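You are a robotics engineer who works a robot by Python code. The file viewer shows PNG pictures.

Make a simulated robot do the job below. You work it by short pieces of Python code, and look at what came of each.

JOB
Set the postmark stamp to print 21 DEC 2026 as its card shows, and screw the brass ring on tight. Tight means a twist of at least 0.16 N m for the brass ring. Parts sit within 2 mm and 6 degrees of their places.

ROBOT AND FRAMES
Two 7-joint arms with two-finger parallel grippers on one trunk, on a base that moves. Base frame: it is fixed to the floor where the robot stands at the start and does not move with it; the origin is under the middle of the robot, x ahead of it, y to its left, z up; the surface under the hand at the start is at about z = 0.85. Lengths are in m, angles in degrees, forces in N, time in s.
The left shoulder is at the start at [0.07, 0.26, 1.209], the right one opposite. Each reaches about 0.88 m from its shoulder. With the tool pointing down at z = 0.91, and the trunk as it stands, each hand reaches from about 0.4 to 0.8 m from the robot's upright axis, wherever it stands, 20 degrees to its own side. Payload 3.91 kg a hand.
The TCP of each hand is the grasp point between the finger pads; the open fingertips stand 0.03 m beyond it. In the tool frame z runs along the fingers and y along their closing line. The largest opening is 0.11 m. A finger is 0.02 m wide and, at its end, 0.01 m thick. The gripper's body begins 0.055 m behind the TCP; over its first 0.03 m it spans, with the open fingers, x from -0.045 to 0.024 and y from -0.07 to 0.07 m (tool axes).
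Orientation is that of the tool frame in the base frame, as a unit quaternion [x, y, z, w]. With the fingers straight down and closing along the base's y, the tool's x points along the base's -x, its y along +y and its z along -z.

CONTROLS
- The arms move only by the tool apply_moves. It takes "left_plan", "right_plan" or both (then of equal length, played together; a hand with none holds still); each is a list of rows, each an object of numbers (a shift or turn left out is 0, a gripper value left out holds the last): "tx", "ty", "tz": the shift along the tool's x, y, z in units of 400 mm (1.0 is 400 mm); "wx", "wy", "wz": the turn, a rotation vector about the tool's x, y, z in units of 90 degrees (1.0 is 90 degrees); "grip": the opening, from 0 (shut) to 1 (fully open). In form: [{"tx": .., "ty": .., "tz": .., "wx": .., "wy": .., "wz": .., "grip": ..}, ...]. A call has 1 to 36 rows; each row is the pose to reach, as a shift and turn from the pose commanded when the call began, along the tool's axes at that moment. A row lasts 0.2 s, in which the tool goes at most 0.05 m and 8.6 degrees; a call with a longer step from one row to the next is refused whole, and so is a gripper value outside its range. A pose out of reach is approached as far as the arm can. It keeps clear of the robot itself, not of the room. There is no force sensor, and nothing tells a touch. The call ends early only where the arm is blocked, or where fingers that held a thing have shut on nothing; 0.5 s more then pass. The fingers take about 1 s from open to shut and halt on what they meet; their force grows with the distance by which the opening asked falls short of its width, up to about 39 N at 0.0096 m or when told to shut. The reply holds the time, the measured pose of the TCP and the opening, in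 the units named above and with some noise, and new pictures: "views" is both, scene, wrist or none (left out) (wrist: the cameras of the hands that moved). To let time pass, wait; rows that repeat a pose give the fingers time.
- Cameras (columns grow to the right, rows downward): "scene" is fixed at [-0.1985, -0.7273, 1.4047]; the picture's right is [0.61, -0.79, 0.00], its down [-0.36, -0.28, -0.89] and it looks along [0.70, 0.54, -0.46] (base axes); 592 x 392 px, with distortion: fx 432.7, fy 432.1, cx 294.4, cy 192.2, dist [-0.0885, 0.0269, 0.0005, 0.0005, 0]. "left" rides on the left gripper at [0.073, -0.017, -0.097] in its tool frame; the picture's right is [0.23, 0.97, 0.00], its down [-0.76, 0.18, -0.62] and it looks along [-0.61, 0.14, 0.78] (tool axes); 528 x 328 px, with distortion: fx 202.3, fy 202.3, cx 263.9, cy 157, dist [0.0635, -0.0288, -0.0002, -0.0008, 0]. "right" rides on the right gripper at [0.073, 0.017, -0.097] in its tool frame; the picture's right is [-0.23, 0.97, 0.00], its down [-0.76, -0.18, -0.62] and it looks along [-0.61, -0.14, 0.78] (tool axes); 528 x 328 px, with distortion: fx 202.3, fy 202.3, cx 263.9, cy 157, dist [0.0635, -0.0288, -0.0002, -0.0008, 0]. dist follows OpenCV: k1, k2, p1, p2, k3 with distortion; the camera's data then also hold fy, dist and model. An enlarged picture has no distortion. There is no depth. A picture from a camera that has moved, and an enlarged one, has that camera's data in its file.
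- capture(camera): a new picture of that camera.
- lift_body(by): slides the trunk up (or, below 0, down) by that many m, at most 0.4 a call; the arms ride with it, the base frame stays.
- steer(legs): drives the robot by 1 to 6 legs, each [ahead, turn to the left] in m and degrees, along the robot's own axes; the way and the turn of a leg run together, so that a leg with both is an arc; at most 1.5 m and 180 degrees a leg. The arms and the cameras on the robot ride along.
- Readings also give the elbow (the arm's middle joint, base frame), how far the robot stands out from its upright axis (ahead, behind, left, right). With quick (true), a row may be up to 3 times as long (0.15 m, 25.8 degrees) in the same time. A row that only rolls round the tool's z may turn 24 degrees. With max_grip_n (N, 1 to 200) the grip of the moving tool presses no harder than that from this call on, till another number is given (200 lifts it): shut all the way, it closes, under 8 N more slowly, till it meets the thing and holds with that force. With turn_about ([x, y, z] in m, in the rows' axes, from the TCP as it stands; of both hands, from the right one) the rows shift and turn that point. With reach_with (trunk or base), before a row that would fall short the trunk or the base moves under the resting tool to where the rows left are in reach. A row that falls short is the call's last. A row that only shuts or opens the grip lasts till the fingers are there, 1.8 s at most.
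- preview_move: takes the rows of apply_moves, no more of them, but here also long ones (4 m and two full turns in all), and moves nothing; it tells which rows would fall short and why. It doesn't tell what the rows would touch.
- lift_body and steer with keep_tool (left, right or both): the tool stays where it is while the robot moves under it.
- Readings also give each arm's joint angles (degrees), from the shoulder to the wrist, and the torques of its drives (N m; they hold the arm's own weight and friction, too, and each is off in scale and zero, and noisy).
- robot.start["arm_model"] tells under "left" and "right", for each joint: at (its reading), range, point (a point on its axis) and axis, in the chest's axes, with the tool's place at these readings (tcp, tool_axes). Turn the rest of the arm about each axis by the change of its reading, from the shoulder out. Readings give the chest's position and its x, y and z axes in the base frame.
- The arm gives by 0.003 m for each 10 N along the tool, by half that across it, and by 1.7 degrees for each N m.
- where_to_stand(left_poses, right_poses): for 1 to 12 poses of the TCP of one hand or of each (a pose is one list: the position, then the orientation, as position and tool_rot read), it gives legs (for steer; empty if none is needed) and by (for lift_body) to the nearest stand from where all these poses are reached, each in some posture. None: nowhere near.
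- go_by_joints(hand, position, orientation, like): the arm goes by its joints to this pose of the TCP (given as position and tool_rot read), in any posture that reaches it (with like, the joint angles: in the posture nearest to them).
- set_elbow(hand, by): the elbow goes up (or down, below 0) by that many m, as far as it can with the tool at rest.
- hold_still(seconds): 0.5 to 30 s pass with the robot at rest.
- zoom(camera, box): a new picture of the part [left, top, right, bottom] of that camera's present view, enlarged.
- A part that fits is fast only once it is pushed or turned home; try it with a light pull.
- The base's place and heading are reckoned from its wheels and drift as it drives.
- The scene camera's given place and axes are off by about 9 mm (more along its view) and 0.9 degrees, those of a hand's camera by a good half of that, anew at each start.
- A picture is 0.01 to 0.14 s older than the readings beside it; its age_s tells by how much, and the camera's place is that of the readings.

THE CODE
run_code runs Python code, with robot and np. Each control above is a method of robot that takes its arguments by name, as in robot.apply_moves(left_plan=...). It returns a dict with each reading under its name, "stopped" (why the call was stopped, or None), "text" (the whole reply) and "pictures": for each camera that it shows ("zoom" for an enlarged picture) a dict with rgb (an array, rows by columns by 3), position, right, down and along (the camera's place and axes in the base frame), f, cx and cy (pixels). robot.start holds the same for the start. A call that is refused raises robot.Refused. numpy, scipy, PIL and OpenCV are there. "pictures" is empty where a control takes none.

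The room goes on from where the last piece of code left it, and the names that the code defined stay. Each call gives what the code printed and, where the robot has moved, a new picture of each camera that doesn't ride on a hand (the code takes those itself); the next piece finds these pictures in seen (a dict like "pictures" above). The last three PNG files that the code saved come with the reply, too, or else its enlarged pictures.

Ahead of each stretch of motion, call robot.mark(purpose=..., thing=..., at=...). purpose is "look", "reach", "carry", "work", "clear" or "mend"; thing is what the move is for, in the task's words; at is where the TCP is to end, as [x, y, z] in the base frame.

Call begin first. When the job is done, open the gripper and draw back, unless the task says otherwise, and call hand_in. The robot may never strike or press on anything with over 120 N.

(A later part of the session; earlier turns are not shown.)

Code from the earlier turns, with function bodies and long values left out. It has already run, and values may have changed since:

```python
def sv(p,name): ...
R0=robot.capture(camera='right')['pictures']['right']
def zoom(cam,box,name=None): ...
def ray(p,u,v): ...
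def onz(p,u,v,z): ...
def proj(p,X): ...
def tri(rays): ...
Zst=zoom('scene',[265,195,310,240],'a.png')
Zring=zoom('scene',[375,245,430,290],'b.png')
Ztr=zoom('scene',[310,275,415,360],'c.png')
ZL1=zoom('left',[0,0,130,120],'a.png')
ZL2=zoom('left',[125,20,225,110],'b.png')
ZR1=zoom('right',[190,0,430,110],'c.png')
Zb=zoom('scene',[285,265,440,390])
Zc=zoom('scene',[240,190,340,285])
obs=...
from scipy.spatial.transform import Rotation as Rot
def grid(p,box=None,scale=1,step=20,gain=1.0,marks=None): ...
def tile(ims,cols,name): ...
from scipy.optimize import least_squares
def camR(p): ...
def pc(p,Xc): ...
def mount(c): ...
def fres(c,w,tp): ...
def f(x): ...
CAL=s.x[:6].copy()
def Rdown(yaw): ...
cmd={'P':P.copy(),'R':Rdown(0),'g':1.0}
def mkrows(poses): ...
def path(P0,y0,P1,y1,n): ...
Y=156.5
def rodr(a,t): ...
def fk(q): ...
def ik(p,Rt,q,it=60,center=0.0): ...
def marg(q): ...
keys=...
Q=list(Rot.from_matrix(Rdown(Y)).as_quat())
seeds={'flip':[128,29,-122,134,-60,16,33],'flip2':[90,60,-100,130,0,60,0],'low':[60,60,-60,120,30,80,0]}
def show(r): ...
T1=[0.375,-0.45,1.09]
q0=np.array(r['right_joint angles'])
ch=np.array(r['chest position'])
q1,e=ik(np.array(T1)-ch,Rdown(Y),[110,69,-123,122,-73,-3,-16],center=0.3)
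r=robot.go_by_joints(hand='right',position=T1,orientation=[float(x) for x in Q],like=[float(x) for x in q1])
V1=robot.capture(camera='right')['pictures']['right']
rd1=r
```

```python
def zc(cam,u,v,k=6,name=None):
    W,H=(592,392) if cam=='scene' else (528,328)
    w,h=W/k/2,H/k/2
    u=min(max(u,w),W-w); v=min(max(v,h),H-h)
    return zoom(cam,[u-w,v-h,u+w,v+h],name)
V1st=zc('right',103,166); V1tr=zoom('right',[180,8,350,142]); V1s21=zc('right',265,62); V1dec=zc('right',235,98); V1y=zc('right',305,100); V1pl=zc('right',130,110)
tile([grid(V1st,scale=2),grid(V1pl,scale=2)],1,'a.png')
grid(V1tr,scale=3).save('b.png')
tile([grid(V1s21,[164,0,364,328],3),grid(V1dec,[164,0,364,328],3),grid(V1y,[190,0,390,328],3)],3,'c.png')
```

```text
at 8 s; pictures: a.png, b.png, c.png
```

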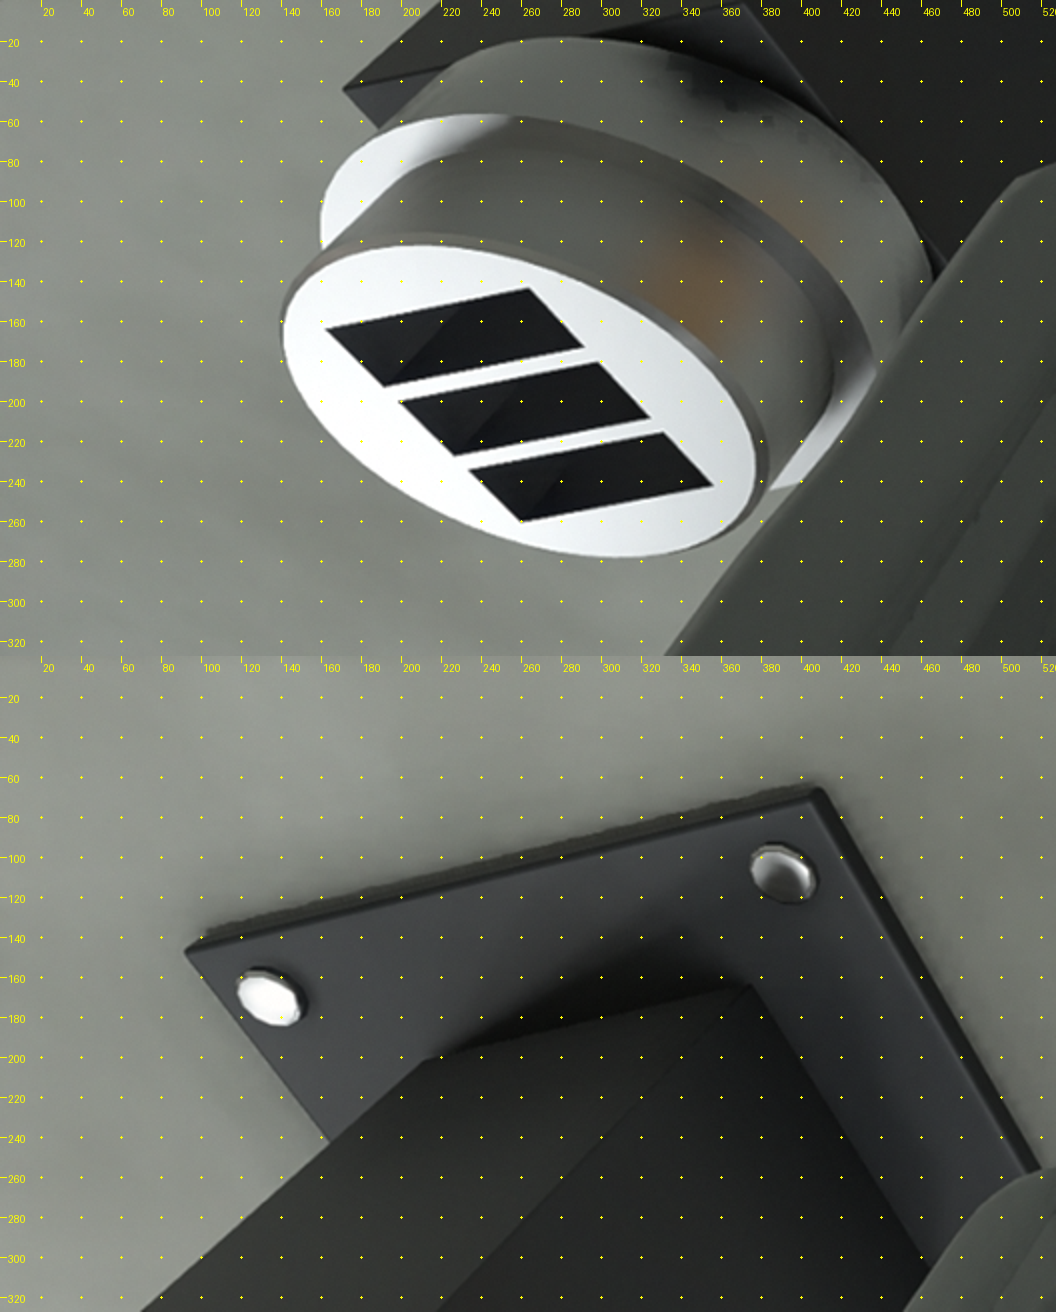

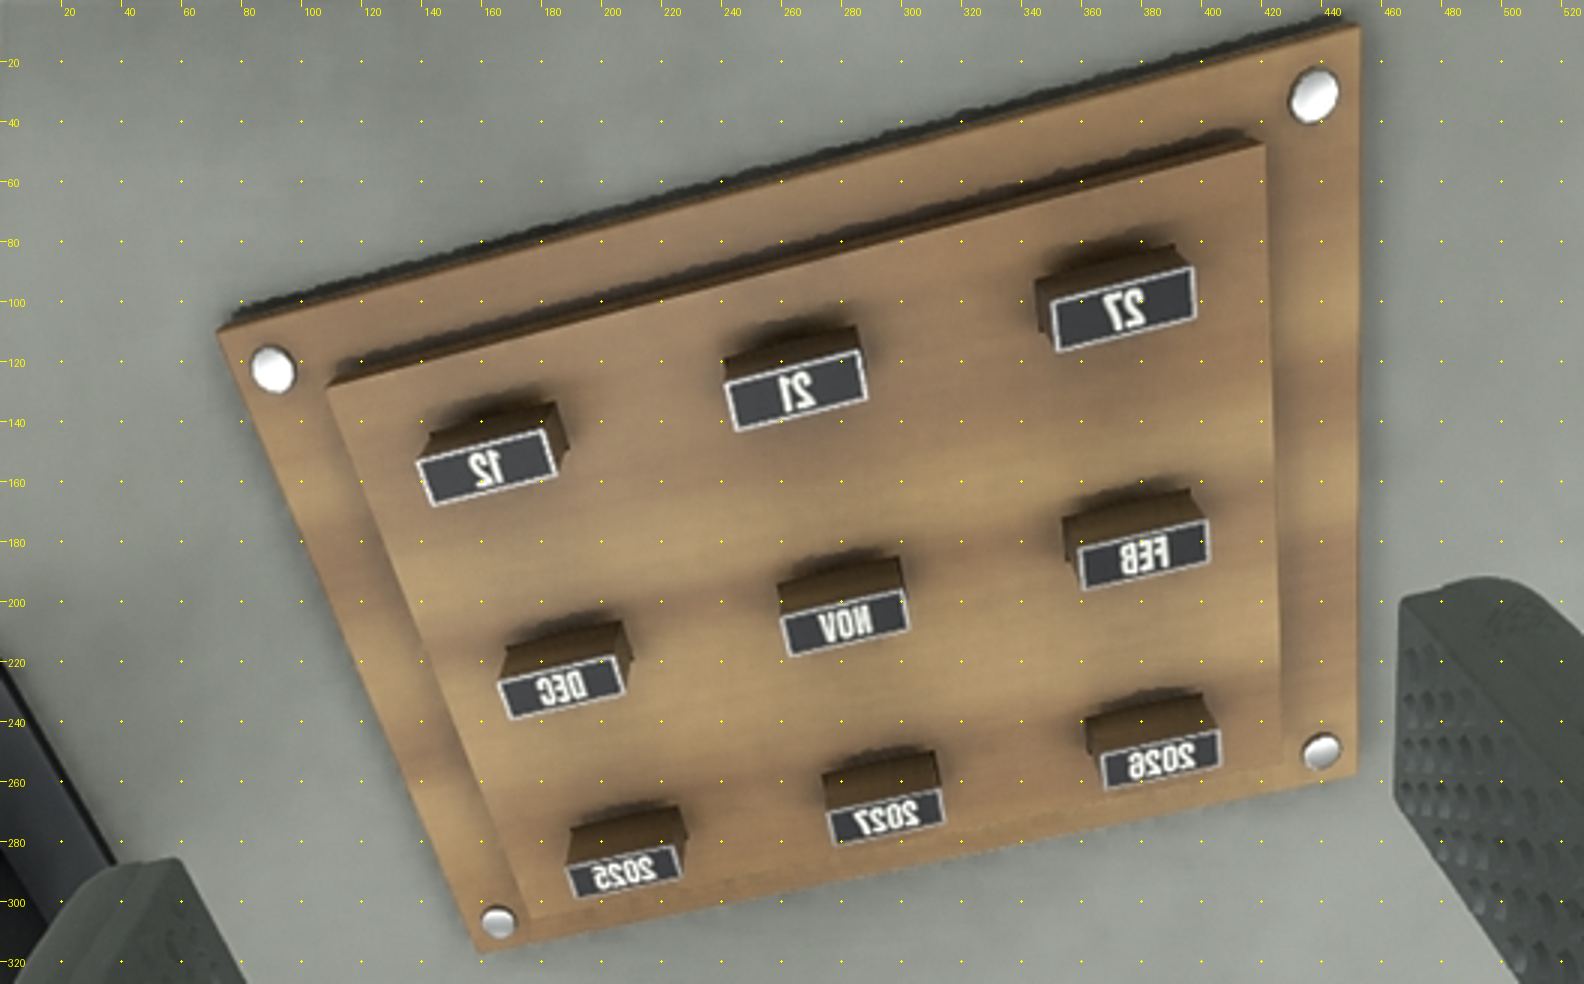

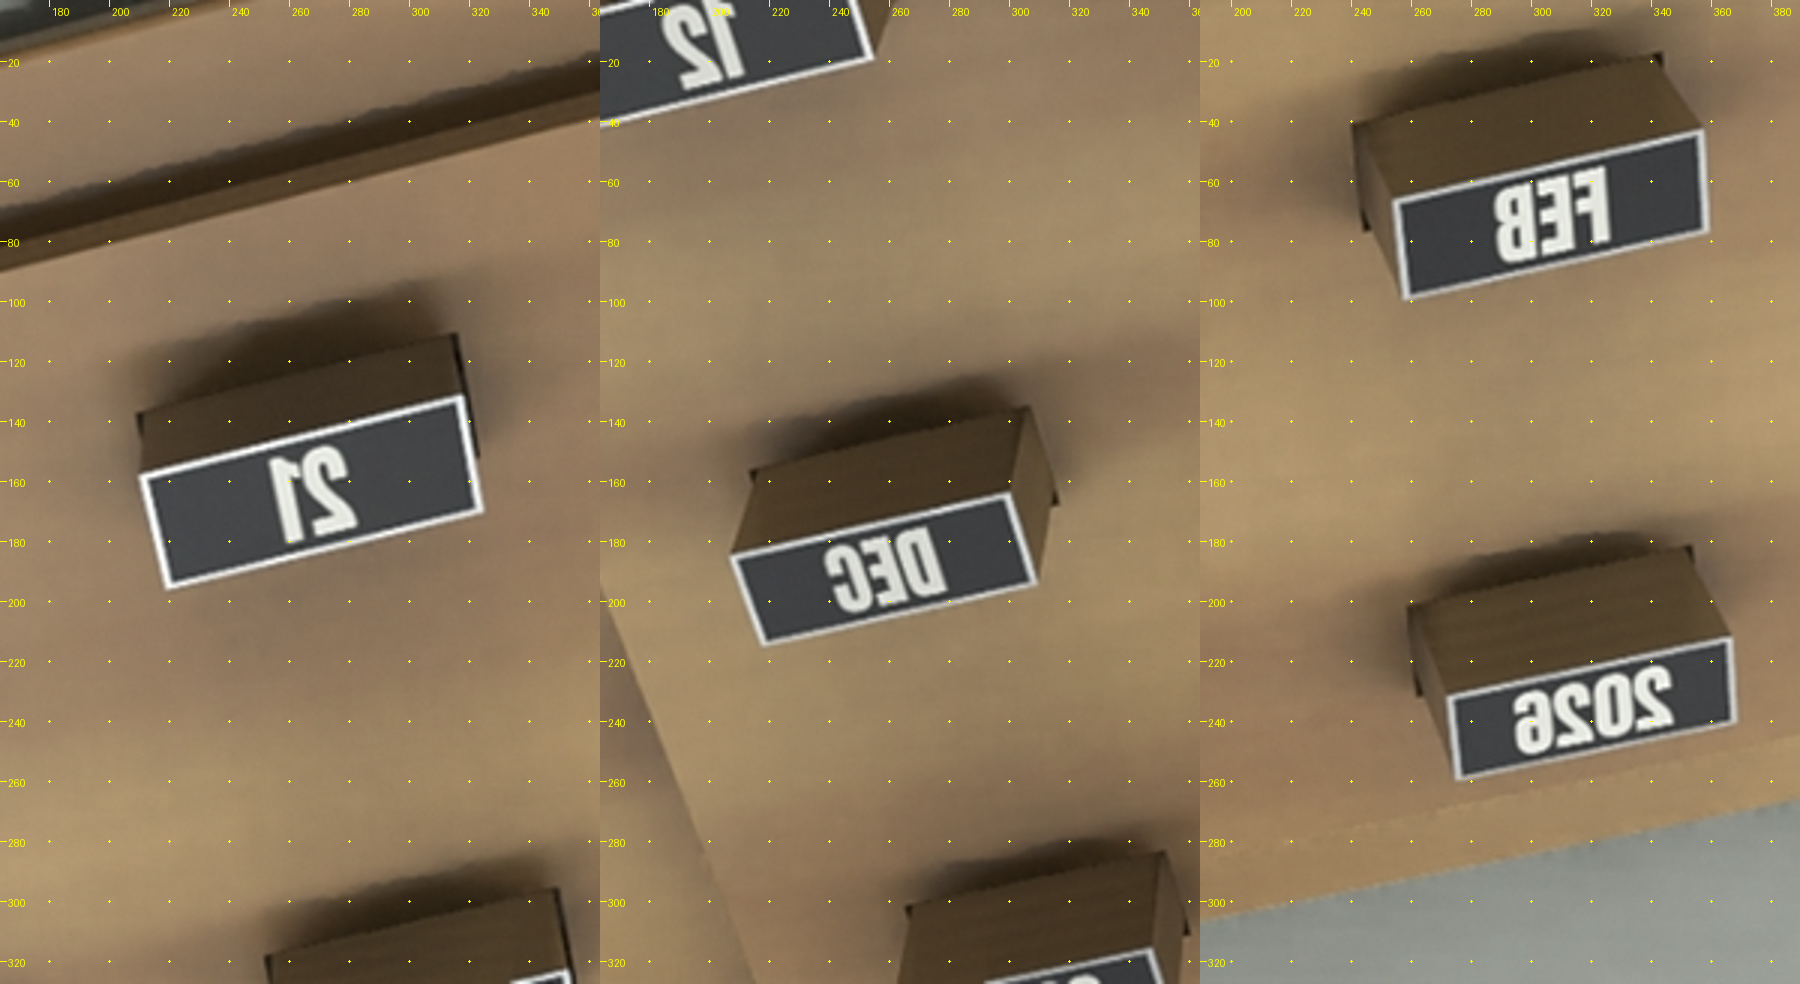

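```python
R1_=Rot.from_quat(rd1['right_tool_rot']).as_matrix()
print(R1_.T@(V1['position']-np.array(rd1['right_position'])),(R1_.T@camR(V1)).T.round(4))
# tidy nominal mount (right axis has no z part)
a_=np.arctan2(0.2259,0.9741); e_=np.arctan2(0.6225,0.7826)
rr=np.array([-np.sin(a_),np.cos(a_),0]); al=np.array([-np.cos(a_)*np.sin(e_),-np.sin(a_)*np.sin(e_),np.cos(e_)])
Rm=np.array([rr,np.cross(al,rr),al]).T; tm=np.array([0.073,0.017,-0.097])
def toolpose(p):
    Rt=camR(p)@Rm.T; return np.array(p['position'])-Rt@tm,Rt
print(toolpose(R0)[0],toolpose(V1)[0])
def rz(d): return Rot.from_euler('z',d,degrees=True).as_matrix()
CN={'FL':(1,1),'FR':(1,-1),'NR':(-1,-1),'NL':(-1,1),'C':(0,0)}
par={};prior={}
def addp(n,v,sig=None):
    par[n]=np.array(v,float)
    if sig is not None: prior[n]=(np.array(v,float),np.array(sig,float))
addp('cal',np.zeros(6),[0.01]*3+[0.005]*3); addp('pad',[0.0096,0.0],[0.001,0.002])
addp('scene',np.zeros(6),[0.016]*3+[0.012]*3); addp('left0',np.zeros(6),[0.01]*3+[0.005]*3)
addp('stamp',[0.40,-0.21,0.96,-23.5]); addp('slot',[0.025,0.009,0.011]); addp('slug',[0.024,0.008,0.885])
for n,v in dict(s21=[0.363,-0.453],s12=[0.387,-0.398],s27=[0.34,-0.51],sDEC=[0.345,-0.38],s2026=[0.255,-0.47]).items(): addp(n,v+[-23.5],[1,1,3])
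for n,v in dict(tr_FL=[0.42,-0.37],tr_FR=[0.34,-0.56],tr_NL=[0.3,-0.32],tr_NR=[0.22,-0.5],st_NR=[0.36,-0.24],st_NL=[0.39,-0.16],st_FR=[0.42,-0.26],st_FL=[0.45,-0.18]).items(): addp(n,v+[0.855],[1,1,1])
def point(pr,key):
    if isinstance(key,str): return pr[key]
    if key[0]=='slot':
        a,b=CN[key[2]];s=pr['stamp'];L,W,pt=pr['slot']
        return s[:3]+rz(s[3])@[key[1]*pt+a*W/2,b*L/2,0]
    a,b=CN[key[1]];s=pr[key[0]];L,W,z=pr['slug']
    return np.array([s[0],s[1],z])+rz(s[2])@[a*W/2,b*L/2,0]
def campose(pr,view,p):
    if view in('scene','left0','left1'):
        c=pr[view]; return Rot.from_rotvec(c[:3]).as_matrix()@camR(p),p['position']+c[3:]
    Pt,Rt=toolpose(p); Rc,tc=mount(pr['cal'])
    if view in pr:
        c=pr[view]; Rt=Rot.from_rotvec(c[:3]).as_matrix()@Rt; Pt=Pt+c[3:]
    return Rt@Rc,Pt+Rt@tc
def cor(p,view=None):
    Rc,tc=campose(par,view,p); q=dict(p); q.update(position=tc,right=Rc[:,0],down=Rc[:,1],along=Rc[:,2]); return q
OB=[]
def ob(view,p,key,u,v,s=1.0):
    if view not in par: addp(view,np.zeros(6),[0.0012]*3+[0.0004]*3)
    OB.append((view,p,key,u,v,s))
vn={id(Ztr):'scene',id(Zb):'scene',id(Zc):'scene',id(Zring):'scene',id(ZL1):'left0',id(ZL2):'left0',id(ZR1):'v0'}
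addp('ring',[0.51,-0.426,0.877])
for k,v in obs.items():
    for p,u,w in v: ob(vn[id(p)],p,(k,'C') if k in('s21','s12','s27','sDEC') else k,u,w,1.0)
ob('scene',Zb,'tr_NL',101.5,111.5); ob('scene',Zb,'tr_NR',297,346.5); ob('scene',Ztr,('s2026','C'),283.5,307)
for key,u,v in [(('slot',-1,'NL'),199,122),(('slot',-1,'NR'),248,168),(('slot',1,'FR'),365,136),(('slot',1,'FL'),314,92)]: ob('scene',Zst,key,u,v,1.5)
for k,u,v in [('tr_FL',90.3,122.7),('tr_FR',437.7,31.3),('tr_NL',165.5,306.8),('tr_NR',440.2,250),(('s12','C'),161.7,155.2),(('s27','C'),374.3,102.3)]: ob('v1',V1tr,k,u,v,0.6)
ob('v1',V1pl,'st_FL',134,170.5); ob('v1',V1pl,'st_FR',390.5,108.5)
sl1={1:[(161.5,163.7),(263.7,142.7),(292,172.5),(191.5,192.7)],0:[(198.3,200),(298.7,179.8),(325,208),(226.7,227.2)],-1:[(233,234.2),(331.3,214.8),(356.3,241.7),(260.3,260)]}
for i,cs in sl1.items():
    for c,(u,v) in zip(('FL','FR','NR','NL'),cs): ob('v1',V1st,('slot',i,c),u,v,0.7)
for n,p,cs in [('s21',V1s21,[(209.5,157.7),(318,130.7),(324.7,170),(218.7,196)]),('sDEC',V1dec,[(206.7,184.5),(300.3,163),(309.2,193.7),(217.7,214.8)]),('s2026',V1y,[(271.5,231.3),(366.7,211.3),(368.3,240.3),(274.7,259.3)])]:
    for c,(u,v) in zip(('FL','FR','NR','NL'),cs): ob('v1',p,(n,c),u,v,0.7)
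extra=[]
def solve(verbose=True):
    names=list(par); sz=[len(par[n]) for n in names]; ix=np.cumsum([0]+sz)
    def un(x): return {n:x[ix[i]:ix[i+1]] for i,n in enumerate(names)}
    def f(x):
        pr=un(x); out=[];cc={};pc_={}
        for view,p,key,u,v,s in OB:
            if id(p) not in cc: cc[id(p)]=campose(pr,view,p)
            if key not in pc_: pc_[key]=point(pr,key)
            Rc,tc=cc[id(p)]; out.append((pc(p,Rc.T@(pc_[key]-tc))-[u,v])/s)
        out.append(fres(pr['cal'],*pr['pad']))
        for n,(m,sg) in prior.items(): out.append((pr[n]-m)/sg)
        for g in (['tr_FL','tr_FR','tr_NL','tr_NR'],['st_FL','st_FR','st_NL','st_NR']):
            z=np.array([pr[n][2] for n in g]); out.append((z-z.mean())/0.0002)
        for e in extra: out.append(e(pr))
        return np.concatenate(out)
    s=least_squares(f,np.concatenate([par[n] for n in names]),x_scale='jac',loss='soft_l1',f_scale=2,max_nfev=25)
    par.update(un(s.x)); sd=un(np.sqrt(np.diag(np.linalg.pinv(s.jac.T@s.jac))))
    if verbose:
        np.set_printoptions(suppress=True,linewidth=200)
        for n in names:
            if verbose is True or n in verbose: print(n,par[n].round(4),'+-',sd[n].round(4))
        e=s.fun[:2*len(OB)].reshape(-1,2); print('rms',np.sqrt((e**2).mean()))
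        for o,ee in zip(OB,e):
            if np.abs(ee).max()>2.2: print('  out',o[0],o[2],ee.round(1))
        print('finger',fres(par['cal'],*par['pad']).round(1))
solve()
```

```text
[ 0.07243235  0.01588319 -0.09773955] [[-2.266e-01  9.740e-01 -1.000e-04]
 [-7.605e-01 -1.770e-01 -6.248e-01]
 [-6.086e-01 -1.415e-01  7.808e-01]]
[ 0.43948075 -0.45629602  1.22000239] [ 0.37492707 -0.44923972  1.08905669]
cal [-0.0018 -0.0048 -0.0015 -0.0057 -0.0015  0.0018] +- [0.0029 0.0025 0.0026 0.0003 0.0006 0.0003]
pad [0.0097 0.0008] +- [0.0001 0.002 ]
scene [ 0.005  -0.0056  0.0331  0.0044  0.0152  0.0044] +- [0.0062 0.0055 0.0058 0.0059 0.0052 0.0053]
left0 [ 0.0015 -0.0035  0.0096  0.0019 -0.0002 -0.0031] +- [0.0063 0.0064 0.0053 0.0035 0.0038 0.0034]
stamp [  0.4046  -0.1905   0.9661 -23.5548] +- [0.001  0.0031 0.0028 0.267 ]
slot [0.0271 0.0093 0.0116] +- [0.0003 0.0001 0.0001]
slug [0.0251 0.0085 0.8835] +- [0.0003 0.0001 0.0031]
s21 [  0.3688  -0.4509 -23.7921] +- [0.0007 0.001  0.3695]
s12 [  0.3929  -0.3957 -23.5   ] +- [0.0007 0.0012 3.    ]
s27 [  0.3434  -0.5042 -23.5   ] +- [0.0016 0.0013 3.    ]
sDEC [  0.3517  -0.378  -23.5936] +- [0.0009 0.0013 0.4327]
s2026 [  0.2625  -0.4695 -23.8108] +- [0.0015 0.001  0.4816]
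tr_FL [ 0.4284 -0.3653  0.8547] +- [0.0007 0.0014 0.0033]
tr_FR [ 0.3477 -0.5518  0.855 ] +- [0.0009 0.0013 0.0033]
tr_NL [ 0.3068 -0.3124  0.8547] +- [0.0013 0.0017 0.0033]
tr_NR [ 0.2271 -0.4993  0.8549] +- [0.0019 0.0013 0.0033]
st_NR [ 0.3458 -0.2251  0.8505] +- [0.0015 0.0023 0.0033]
st_NL [ 0.3774 -0.1477  0.8505] +- [0.0018 0.0029 0.0033]
st_FR [ 0.4266 -0.2565  0.8504] +- [0.0009 0.002  0.0033]
st_FL [ 0.4599 -0.1804  0.8505] +- [0.0011 0.0026 0.0033]
ring [ 0.5141 -0.4207  0.8767] +- [0.0013 0.0014 0.0033]
v0 [ 0.0049  0.0034  0.0011 -0.001   0.0011  0.0001] +- [0.0034 0.0025 0.0013 0.0008 0.0008 0.0004]
v1 [-0.004  -0.0005 -0.0025  0.0004 -0.0013 -0.0011] +- [0.0029 0.0012 0.0017 0.0005 0.0009 0.0008]
rms 2.70660765187317
  out scene tr_FL [ 7.  -0.2]
  out scene tr_FR [-4.   7.3]
  out scene st_NL [ 1.4 -5.2]
  out left0 st_NL [ 0.6 -2.9]
  out scene st_FR [ 6.8 -3.9]
  out left0 st_FL [-0.8  4.9]
  out v0 ring [ 2.6 -1.7]
  out scene ('s21', 'C') [2.8 1. ]
  out scene ('s12', 'C') [ 5.8 -1.9]
  out scene ('s27', 'C') [-8.1  3.9]
  out v0 ('s27', 'C') [-0.1 -4.9]
  out scene ('sDEC', 'C') [ 5.9 -4.3]
  out left0 ('sDEC', 'C') [0.7 2.6]
  out scene tr_NL [ 1.1 -4.8]
  out scene tr_NR [-5.9  0.2]
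  out scene ('s2026', 'C') [-5.2 -3.3]
  out scene ('slot', -1, 'NL') [-9.1  0.4]
  out scene ('slot', -1, 'NR') [-10.    2.8]
  out scene ('slot', 1, 'FR') [-6.5  3.9]
  out scene ('slot', 1, 'FL') [-5.7  1.1]
  out v1 tr_NR [ 0.5 -2.8]
  out v1 ('s27', 'C') [-1.7  7.9]
finger [  3.3   3.3   4.2   2.6  -3.    0.8  -0.5   1.6   4.7   5.7 -13.7  -4.2   2.7  -5.4]
at 8 s; pictures: none, as the robot has not moved
```

```python
def rectchk(Xs):
    Xs=np.array(Xs)[:,:2]
    for i in range(4):
        d=Xs[(i+1)%4]-Xs[i]; print('  ',round(np.linalg.norm(d),4),round(np.degrees(np.arctan2(d[1],d[0]))%90,2),end='')
    print()
sv_par={k:v.copy() for k,v in par.items()}
for cal in (np.zeros(6),CAL):
    par['cal']=cal; par['v1']=np.zeros(6)
    p=cor(V1tr,'v1'); rectchk([onz(p,u,v,0.855) for u,v in [(90.3,122.7),(437.7,31.3),(440.2,250),(165.5,306.8)]])
    print([onz(p,u,v,0.885).round(4) for u,v in [(161.7,155.2),(265,129.5),(374.3,102.3)]], onz(cor(V1s21,'v1'),267.7,163.6,0.885))
    p=cor(V1st,'v1'); rectchk([onz(p,u,v,0.966) for u,v in [sl1[1][0],sl1[1][1],sl1[-1][2],sl1[-1][3]]])
rectchk([onz(Ztr,265,24,0.855),onz(Zb,494,248,0.855),onz(Zb,297,346.5,0.855),onz(Zb,101.5,111.5,0.855)])
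for v_ in ('v0','v1'): prior[v_]=(np.zeros(6),np.array([0.003]*3+[0.001]*3))
solve(False);solve()
```

```text
0.2045 66.4   0.1328 66.33   0.2044 66.56   0.1333 66.38
[array([ 0.3987, -0.3971,  0.885 ]), array([ 0.3746, -0.4523,  0.885 ]), array([ 0.3506, -0.5073,  0.885 ])] [ 0.37427738 -0.45229913  0.885     ]
   0.0278 66.68   0.0329 66.48   0.0276 66.72   0.0329 66.85
   0.2037 66.86   0.1328 66.88   0.2036 66.75   0.1323 66.96
[array([ 0.3928, -0.3951,  0.885 ]), array([ 0.3692, -0.4501,  0.885 ]), array([ 0.3457, -0.5052,  0.885 ])] [ 0.36885482 -0.45016442  0.885     ]
   0.0269 66.85   0.0323 67.09   0.0267 66.78   0.0323 67.47
   0.1972 67.48   0.1322 66.29   0.1965 66.81   0.1299 66.55
cal [-0.0106  0.0021 -0.0096 -0.0069 -0.0033  0.0015] +- [0.0016 0.002  0.0015 0.0002 0.0003 0.0002]
pad [0.0096 0.001 ] +- [0.0001 0.0015]
scene [ 0.0229 -0.0043  0.0146  0.0009  0.016  -0.0015] +- [0.0031 0.0036 0.0032 0.0055 0.0034 0.0032]
left0 [ 0.0028 -0.0083 -0.0003  0.0039 -0.0007 -0.007 ] +- [0.0057 0.0064 0.0038 0.0034 0.0037 0.003 ]
stamp [  0.4027  -0.2026   0.9755 -22.9241] +- [0.0011 0.0024 0.0023 0.2461]
slot [0.0258 0.0089 0.011 ] +- [0.0002 0.0001 0.0001]
slug [0.0252 0.0086 0.8819] +- [0.0002 0.0001 0.003 ]
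s21 [  0.3684  -0.4501 -23.1782] +- [0.001  0.0009 0.3599]
s12 [  0.3924  -0.3947 -23.5   ] +- [0.001  0.0011 3.    ]
s27 [  0.3452  -0.5057 -23.5   ] +- [0.0011 0.001  3.    ]
sDEC [  0.3505  -0.377  -22.9937] +- [0.0011 0.0012 0.4256]
s2026 [  0.2616  -0.4701 -23.2381] +- [0.0016 0.001  0.4666]
tr_FL [ 0.4277 -0.3644  0.8546] +- [0.001  0.0013 0.0032]
tr_FR [ 0.3482 -0.5518  0.8547] +- [0.0011 0.0013 0.0032]
tr_NL [ 0.3061 -0.3129  0.8547] +- [0.0014 0.0016 0.0032]
tr_NR [ 0.2264 -0.4998  0.8547] +- [0.0019 0.0011 0.0032]
st_NR [ 0.3484 -0.2247  0.8522] +- [0.0013 0.0022 0.0032]
st_NL [ 0.3808 -0.1483  0.8522] +- [0.0014 0.0028 0.0033]
st_FR [ 0.4248 -0.2567  0.8522] +- [0.0011 0.002  0.0033]
st_FL [ 0.4571 -0.1807  0.8522] +- [0.0013 0.0025 0.0033]
ring [ 0.5151 -0.4231  0.8744] +- [0.0015 0.0012 0.0032]
v0 [ 0.0011  0.0017 -0.0007 -0.0006  0.0006  0.0003] +- [0.0025 0.0028 0.0023 0.0009 0.0009 0.0009]
v1 [ 0.0023 -0.0004  0.0009  0.0004 -0.0006 -0.    ] +- [0.0025 0.0026 0.0023 0.0009 0.0009 0.0009]
rms 0.33476743667877606
finger [ 0.3 -0.2  0.   0.2 -0.7  0.   0.6  0.2 -0.6  0.6 -0.6  0.6 -0.3  0.4]
at 8 s; pictures: none, as the robot has not moved
```

```python
cmd['yaw']=Y
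def ease(n): 
    s=np.arange(1,n+1)/n; return 0.5*s+0.5*(3*s**2-2*s**3)
LOG=[]
def play(poses,**kw):
    # poses: (P,yaw or R,grip)
    ps=[(np.array(p,float),Rdown(y) if np.isscalar(y) else y,g) for p,y,g in poses]
    r=robot.apply_moves(right_plan=mkrows(ps),**kw)
    cmd['P'],cmd['R']=ps[-1][0].copy(),ps[-1][1].copy()
    if np.isscalar(poses[-1][1]): cmd['yaw']=poses[-1][1]
    for p in ps:
        if p[2] is not None: cmd['g']=p[2]
    print('cmd',cmd['P'].round(4),round(cmd['yaw'],2)); show(r); LOG.append((cmd['P'].copy(),cmd['yaw'],r))
    if r['stopped']: print(r['text'])
    return r
def line(P1,yaw=None,g=None,n=None,v=0.03,start=None):
    P0,y0,g0=start if start else (cmd['P'],cmd['yaw'],cmd['g'])
    P0=np.array(P0,float);P1=np.array(P1,float); yaw=y0 if yaw is None else yaw
    n=n or max(1,int(np.ceil(np.linalg.norm(P1-P0)/v)),int(np.ceil(abs(yaw-y0)/6.5)))
    return [(P0+(P1-P0)*s,y0+(yaw-y0)*s,None if g is None else g0+(g-g0)*s) for s in ease(n)]
Y=180-23.05
H=np.r_[par['s21'][:2],0.929]
robot.mark(purpose='reach',thing='day slug 21',at=[float(x) for x in H])
r=play(line(H,Y,0.04/0.11,v=0.028))
def full(cam='right'): return robot.capture(camera=cam)['pictures'][cam]
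def zat(X,k=6,cam='right',view=None):
    p=cor(full(cam),'scene' if cam=='scene' else view); u,v=proj(p,X); return zc(cam,u,v,k)
V2=full(); print(toolpose(V2)[0])
V2s=zat(point(par,('s21','C'))); V2d=zat(point(par,('sDEC','C'))); V2y=zat(point(par,('s2026','C'))); V2l=zat(point(par,('s12','C')))
grid(V2,scale=2,step=40).save('a.png')
def mk(p,n,view=None): return [proj(cor(p,view),point(par,(n,c))) for c in ('FL','FR','NR','NL')]
grid(V2s,scale=3,marks=mk(V2s,'s21')).save('b.png')
tile([grid(V2d,scale=2,marks=mk(V2d,'sDEC')),grid(V2l,scale=2,marks=mk(V2l,'s12'))],1,'c.png')
```

```text
cmd [ 0.3684 -0.4501  0.929 ] 156.95
t 10.1 stopped None P [0.3698, -0.4498, 0.9292] gap 0.0401
 ypr [156.93   0.     0.  ] q [82.0, 65.4, -122.3, 110.3, -53.2, -16.0, -26.3] tau [18.25, 2.44, 6.89, 1.84, -0.18, 0.01, 0.06] chest [0.001, 0.0001, 1.3782]
[ 0.36866756 -0.4505691   0.9289508 ]
at 10 s; pictures: scene, a.png, b.png, c.png
```

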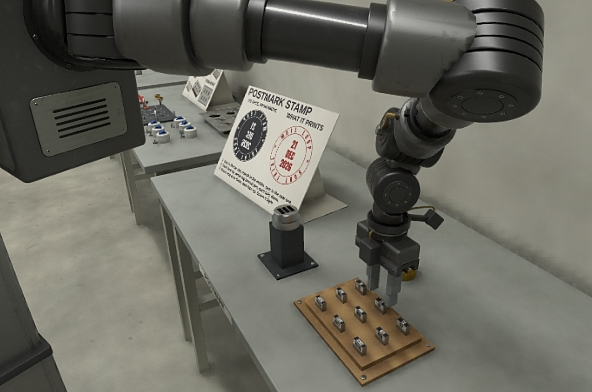

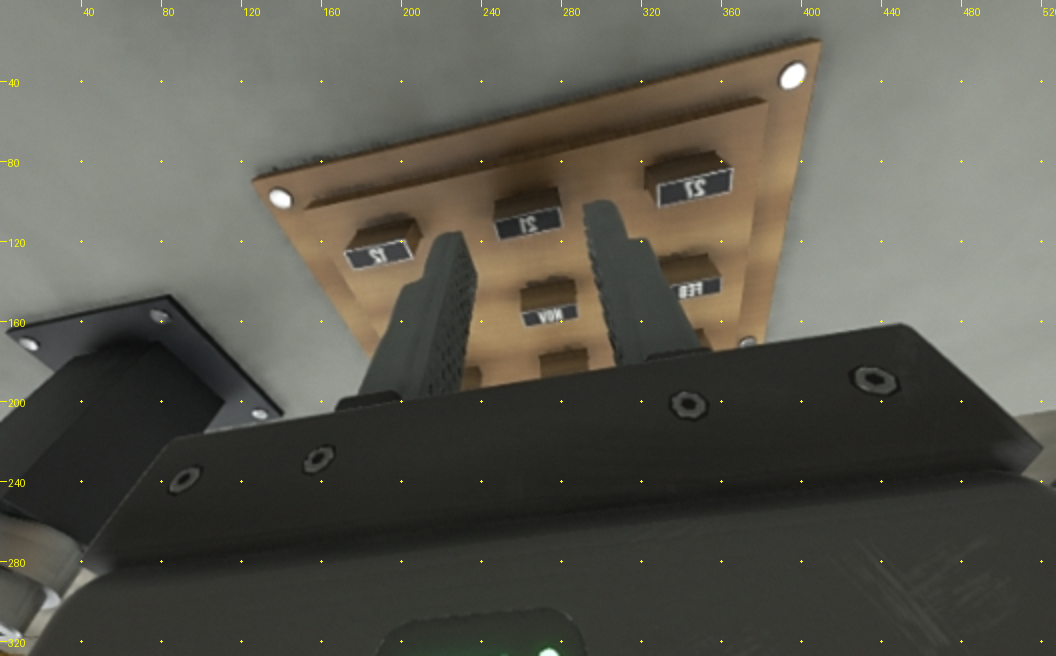

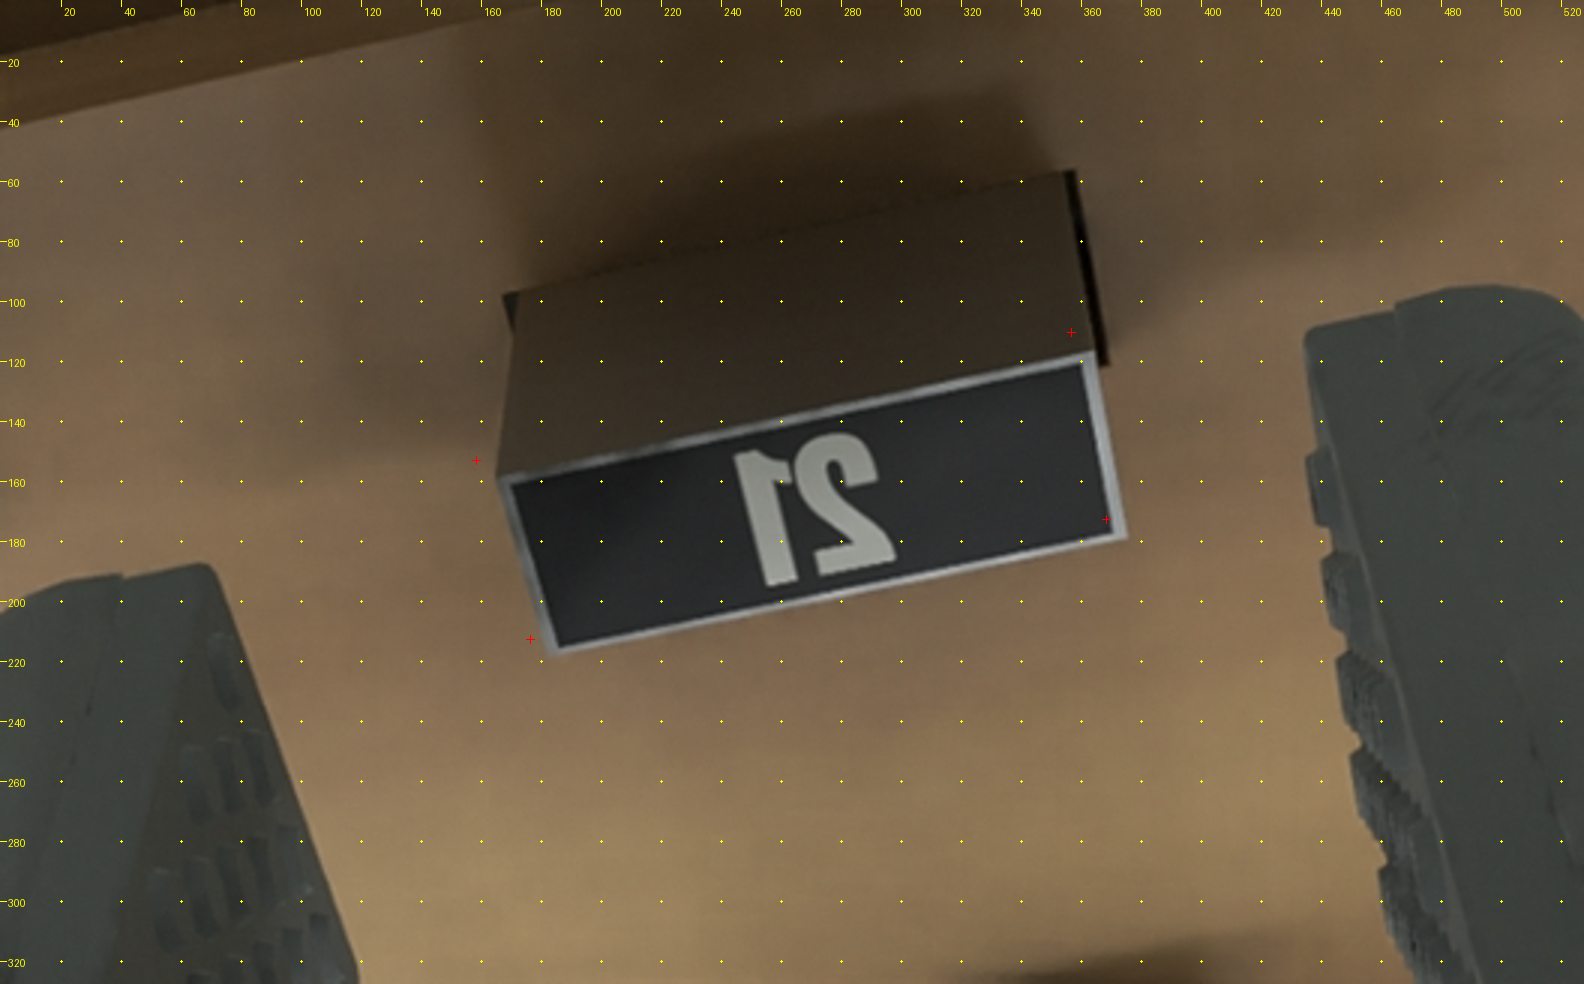

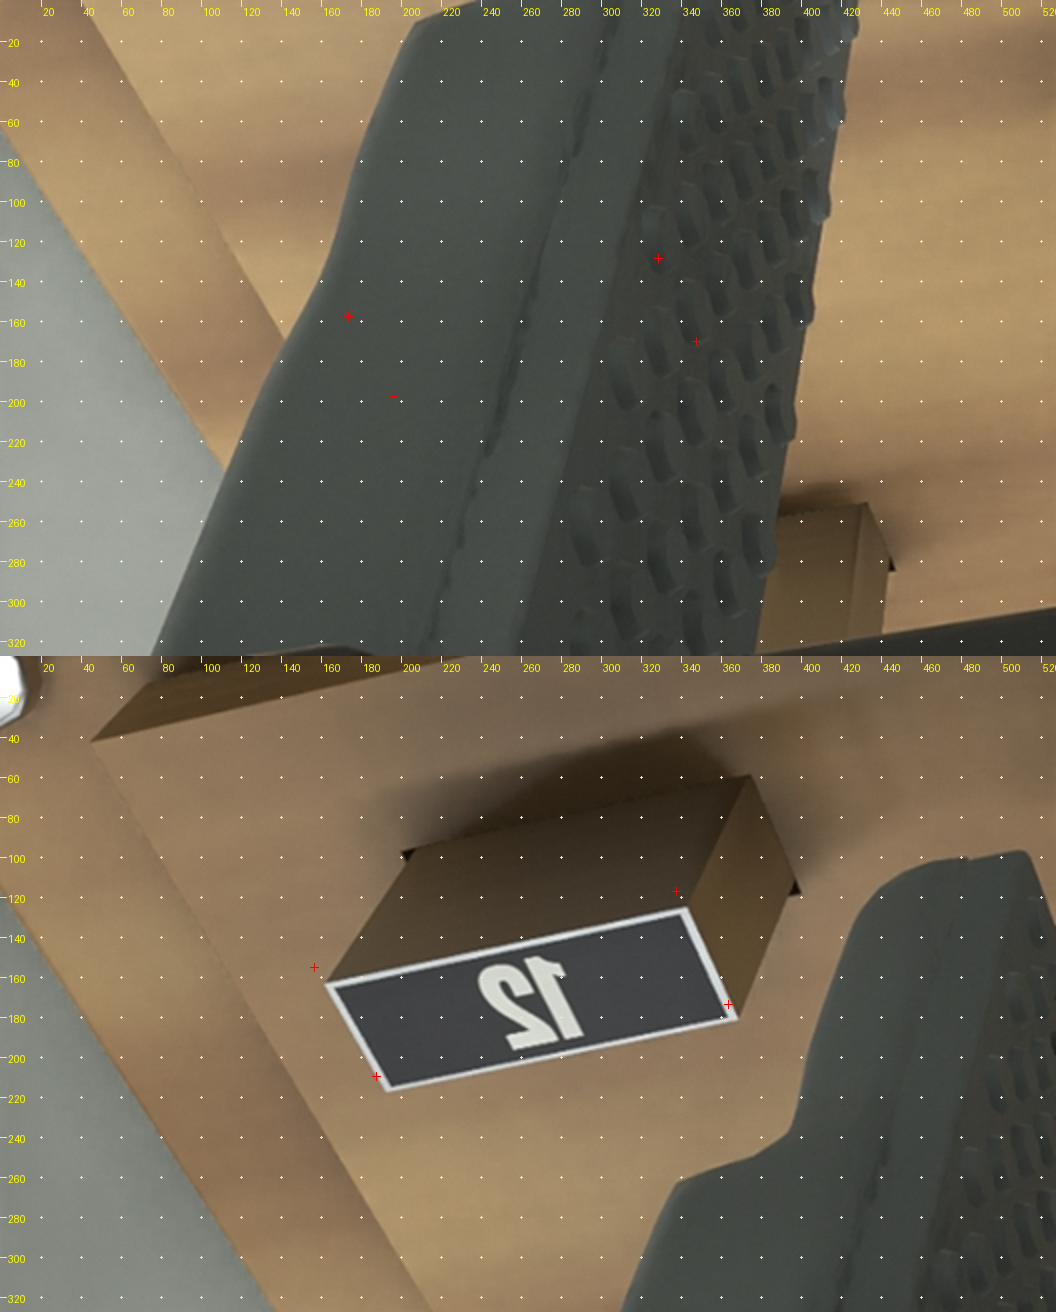

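```python
def setview(name,p,Pc=None,Rc=None,sp=0.0005,sr=0.0015):
    Pt,Rt=toolpose(p); Pc=cmd['P'] if Pc is None else Pc; Rc=cmd['R'] if Rc is None else Rc
    m=0.7*np.r_[Rot.from_matrix(Rc@Rt.T).as_rotvec(),Pc-Pt]
    addp(name,m,[sr]*3+[sp]*3)
setview('v2',V2); setview('v1',V1,np.array(T1),Rdown(156.5),0.0007)
C4=('FL','FR','NR','NL')
for c,(u,v) in zip(C4,[(165,158.5),(364.3,116.3),(375.5,178.8),(182.8,218.3)]): ob('v2',V2s,('s21',c),u,v,0.7)
for c,(u,v) in zip(C4,[(161.5,163),(342.7,124.2),(368.7,180.8),(192.7,217.3)]): ob('v2',V2l,('s12',c),u,v,0.7)
zs={k:zat(point(par,k)) for k in ['tr_FL','tr_FR','st_FL','st_FR','st_NR',('s27','C')]}
def around(p,X,view=None,h=60,scale=3,step=20,marks=None,gain=1):
    u,v=proj(cor(p,view),X); u=int(np.clip(u,h,p['rgb'].shape[1]-h)); v=int(np.clip(v,h,p['rgb'].shape[0]-h))
    return grid(p,[u-h,v-h,u+h,v+h],scale,step,gain=gain,marks=marks)
tile([around(zs[k],point(par,k),h=50,scale=4,step=10) for k in list(zs)[:5]],3,'a.png')
grid(zs[('s27','C')],scale=2).save('b.png')
S2=zat(cmd['P']-[0,0,0.04],9,'scene')
def toolpt(X,view,p):
    Pt,Rt=toolpose(p); c=par[view]; return Pt+c[3:]+Rot.from_rotvec(c[:3]).as_matrix()@Rt@np.array(X)
grid(S2,scale=3,marks=mk(S2,'s21','scene')+[proj(cor(S2,'scene'),toolpt([a*0.0096,b*0.02,0.03],'v2',V2)) for a in(-1,1) for b in (-1,1)],gain=1.4).save('c.png')
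```

```text
at 10 s; pictures: a.png, b.png, c.png
```

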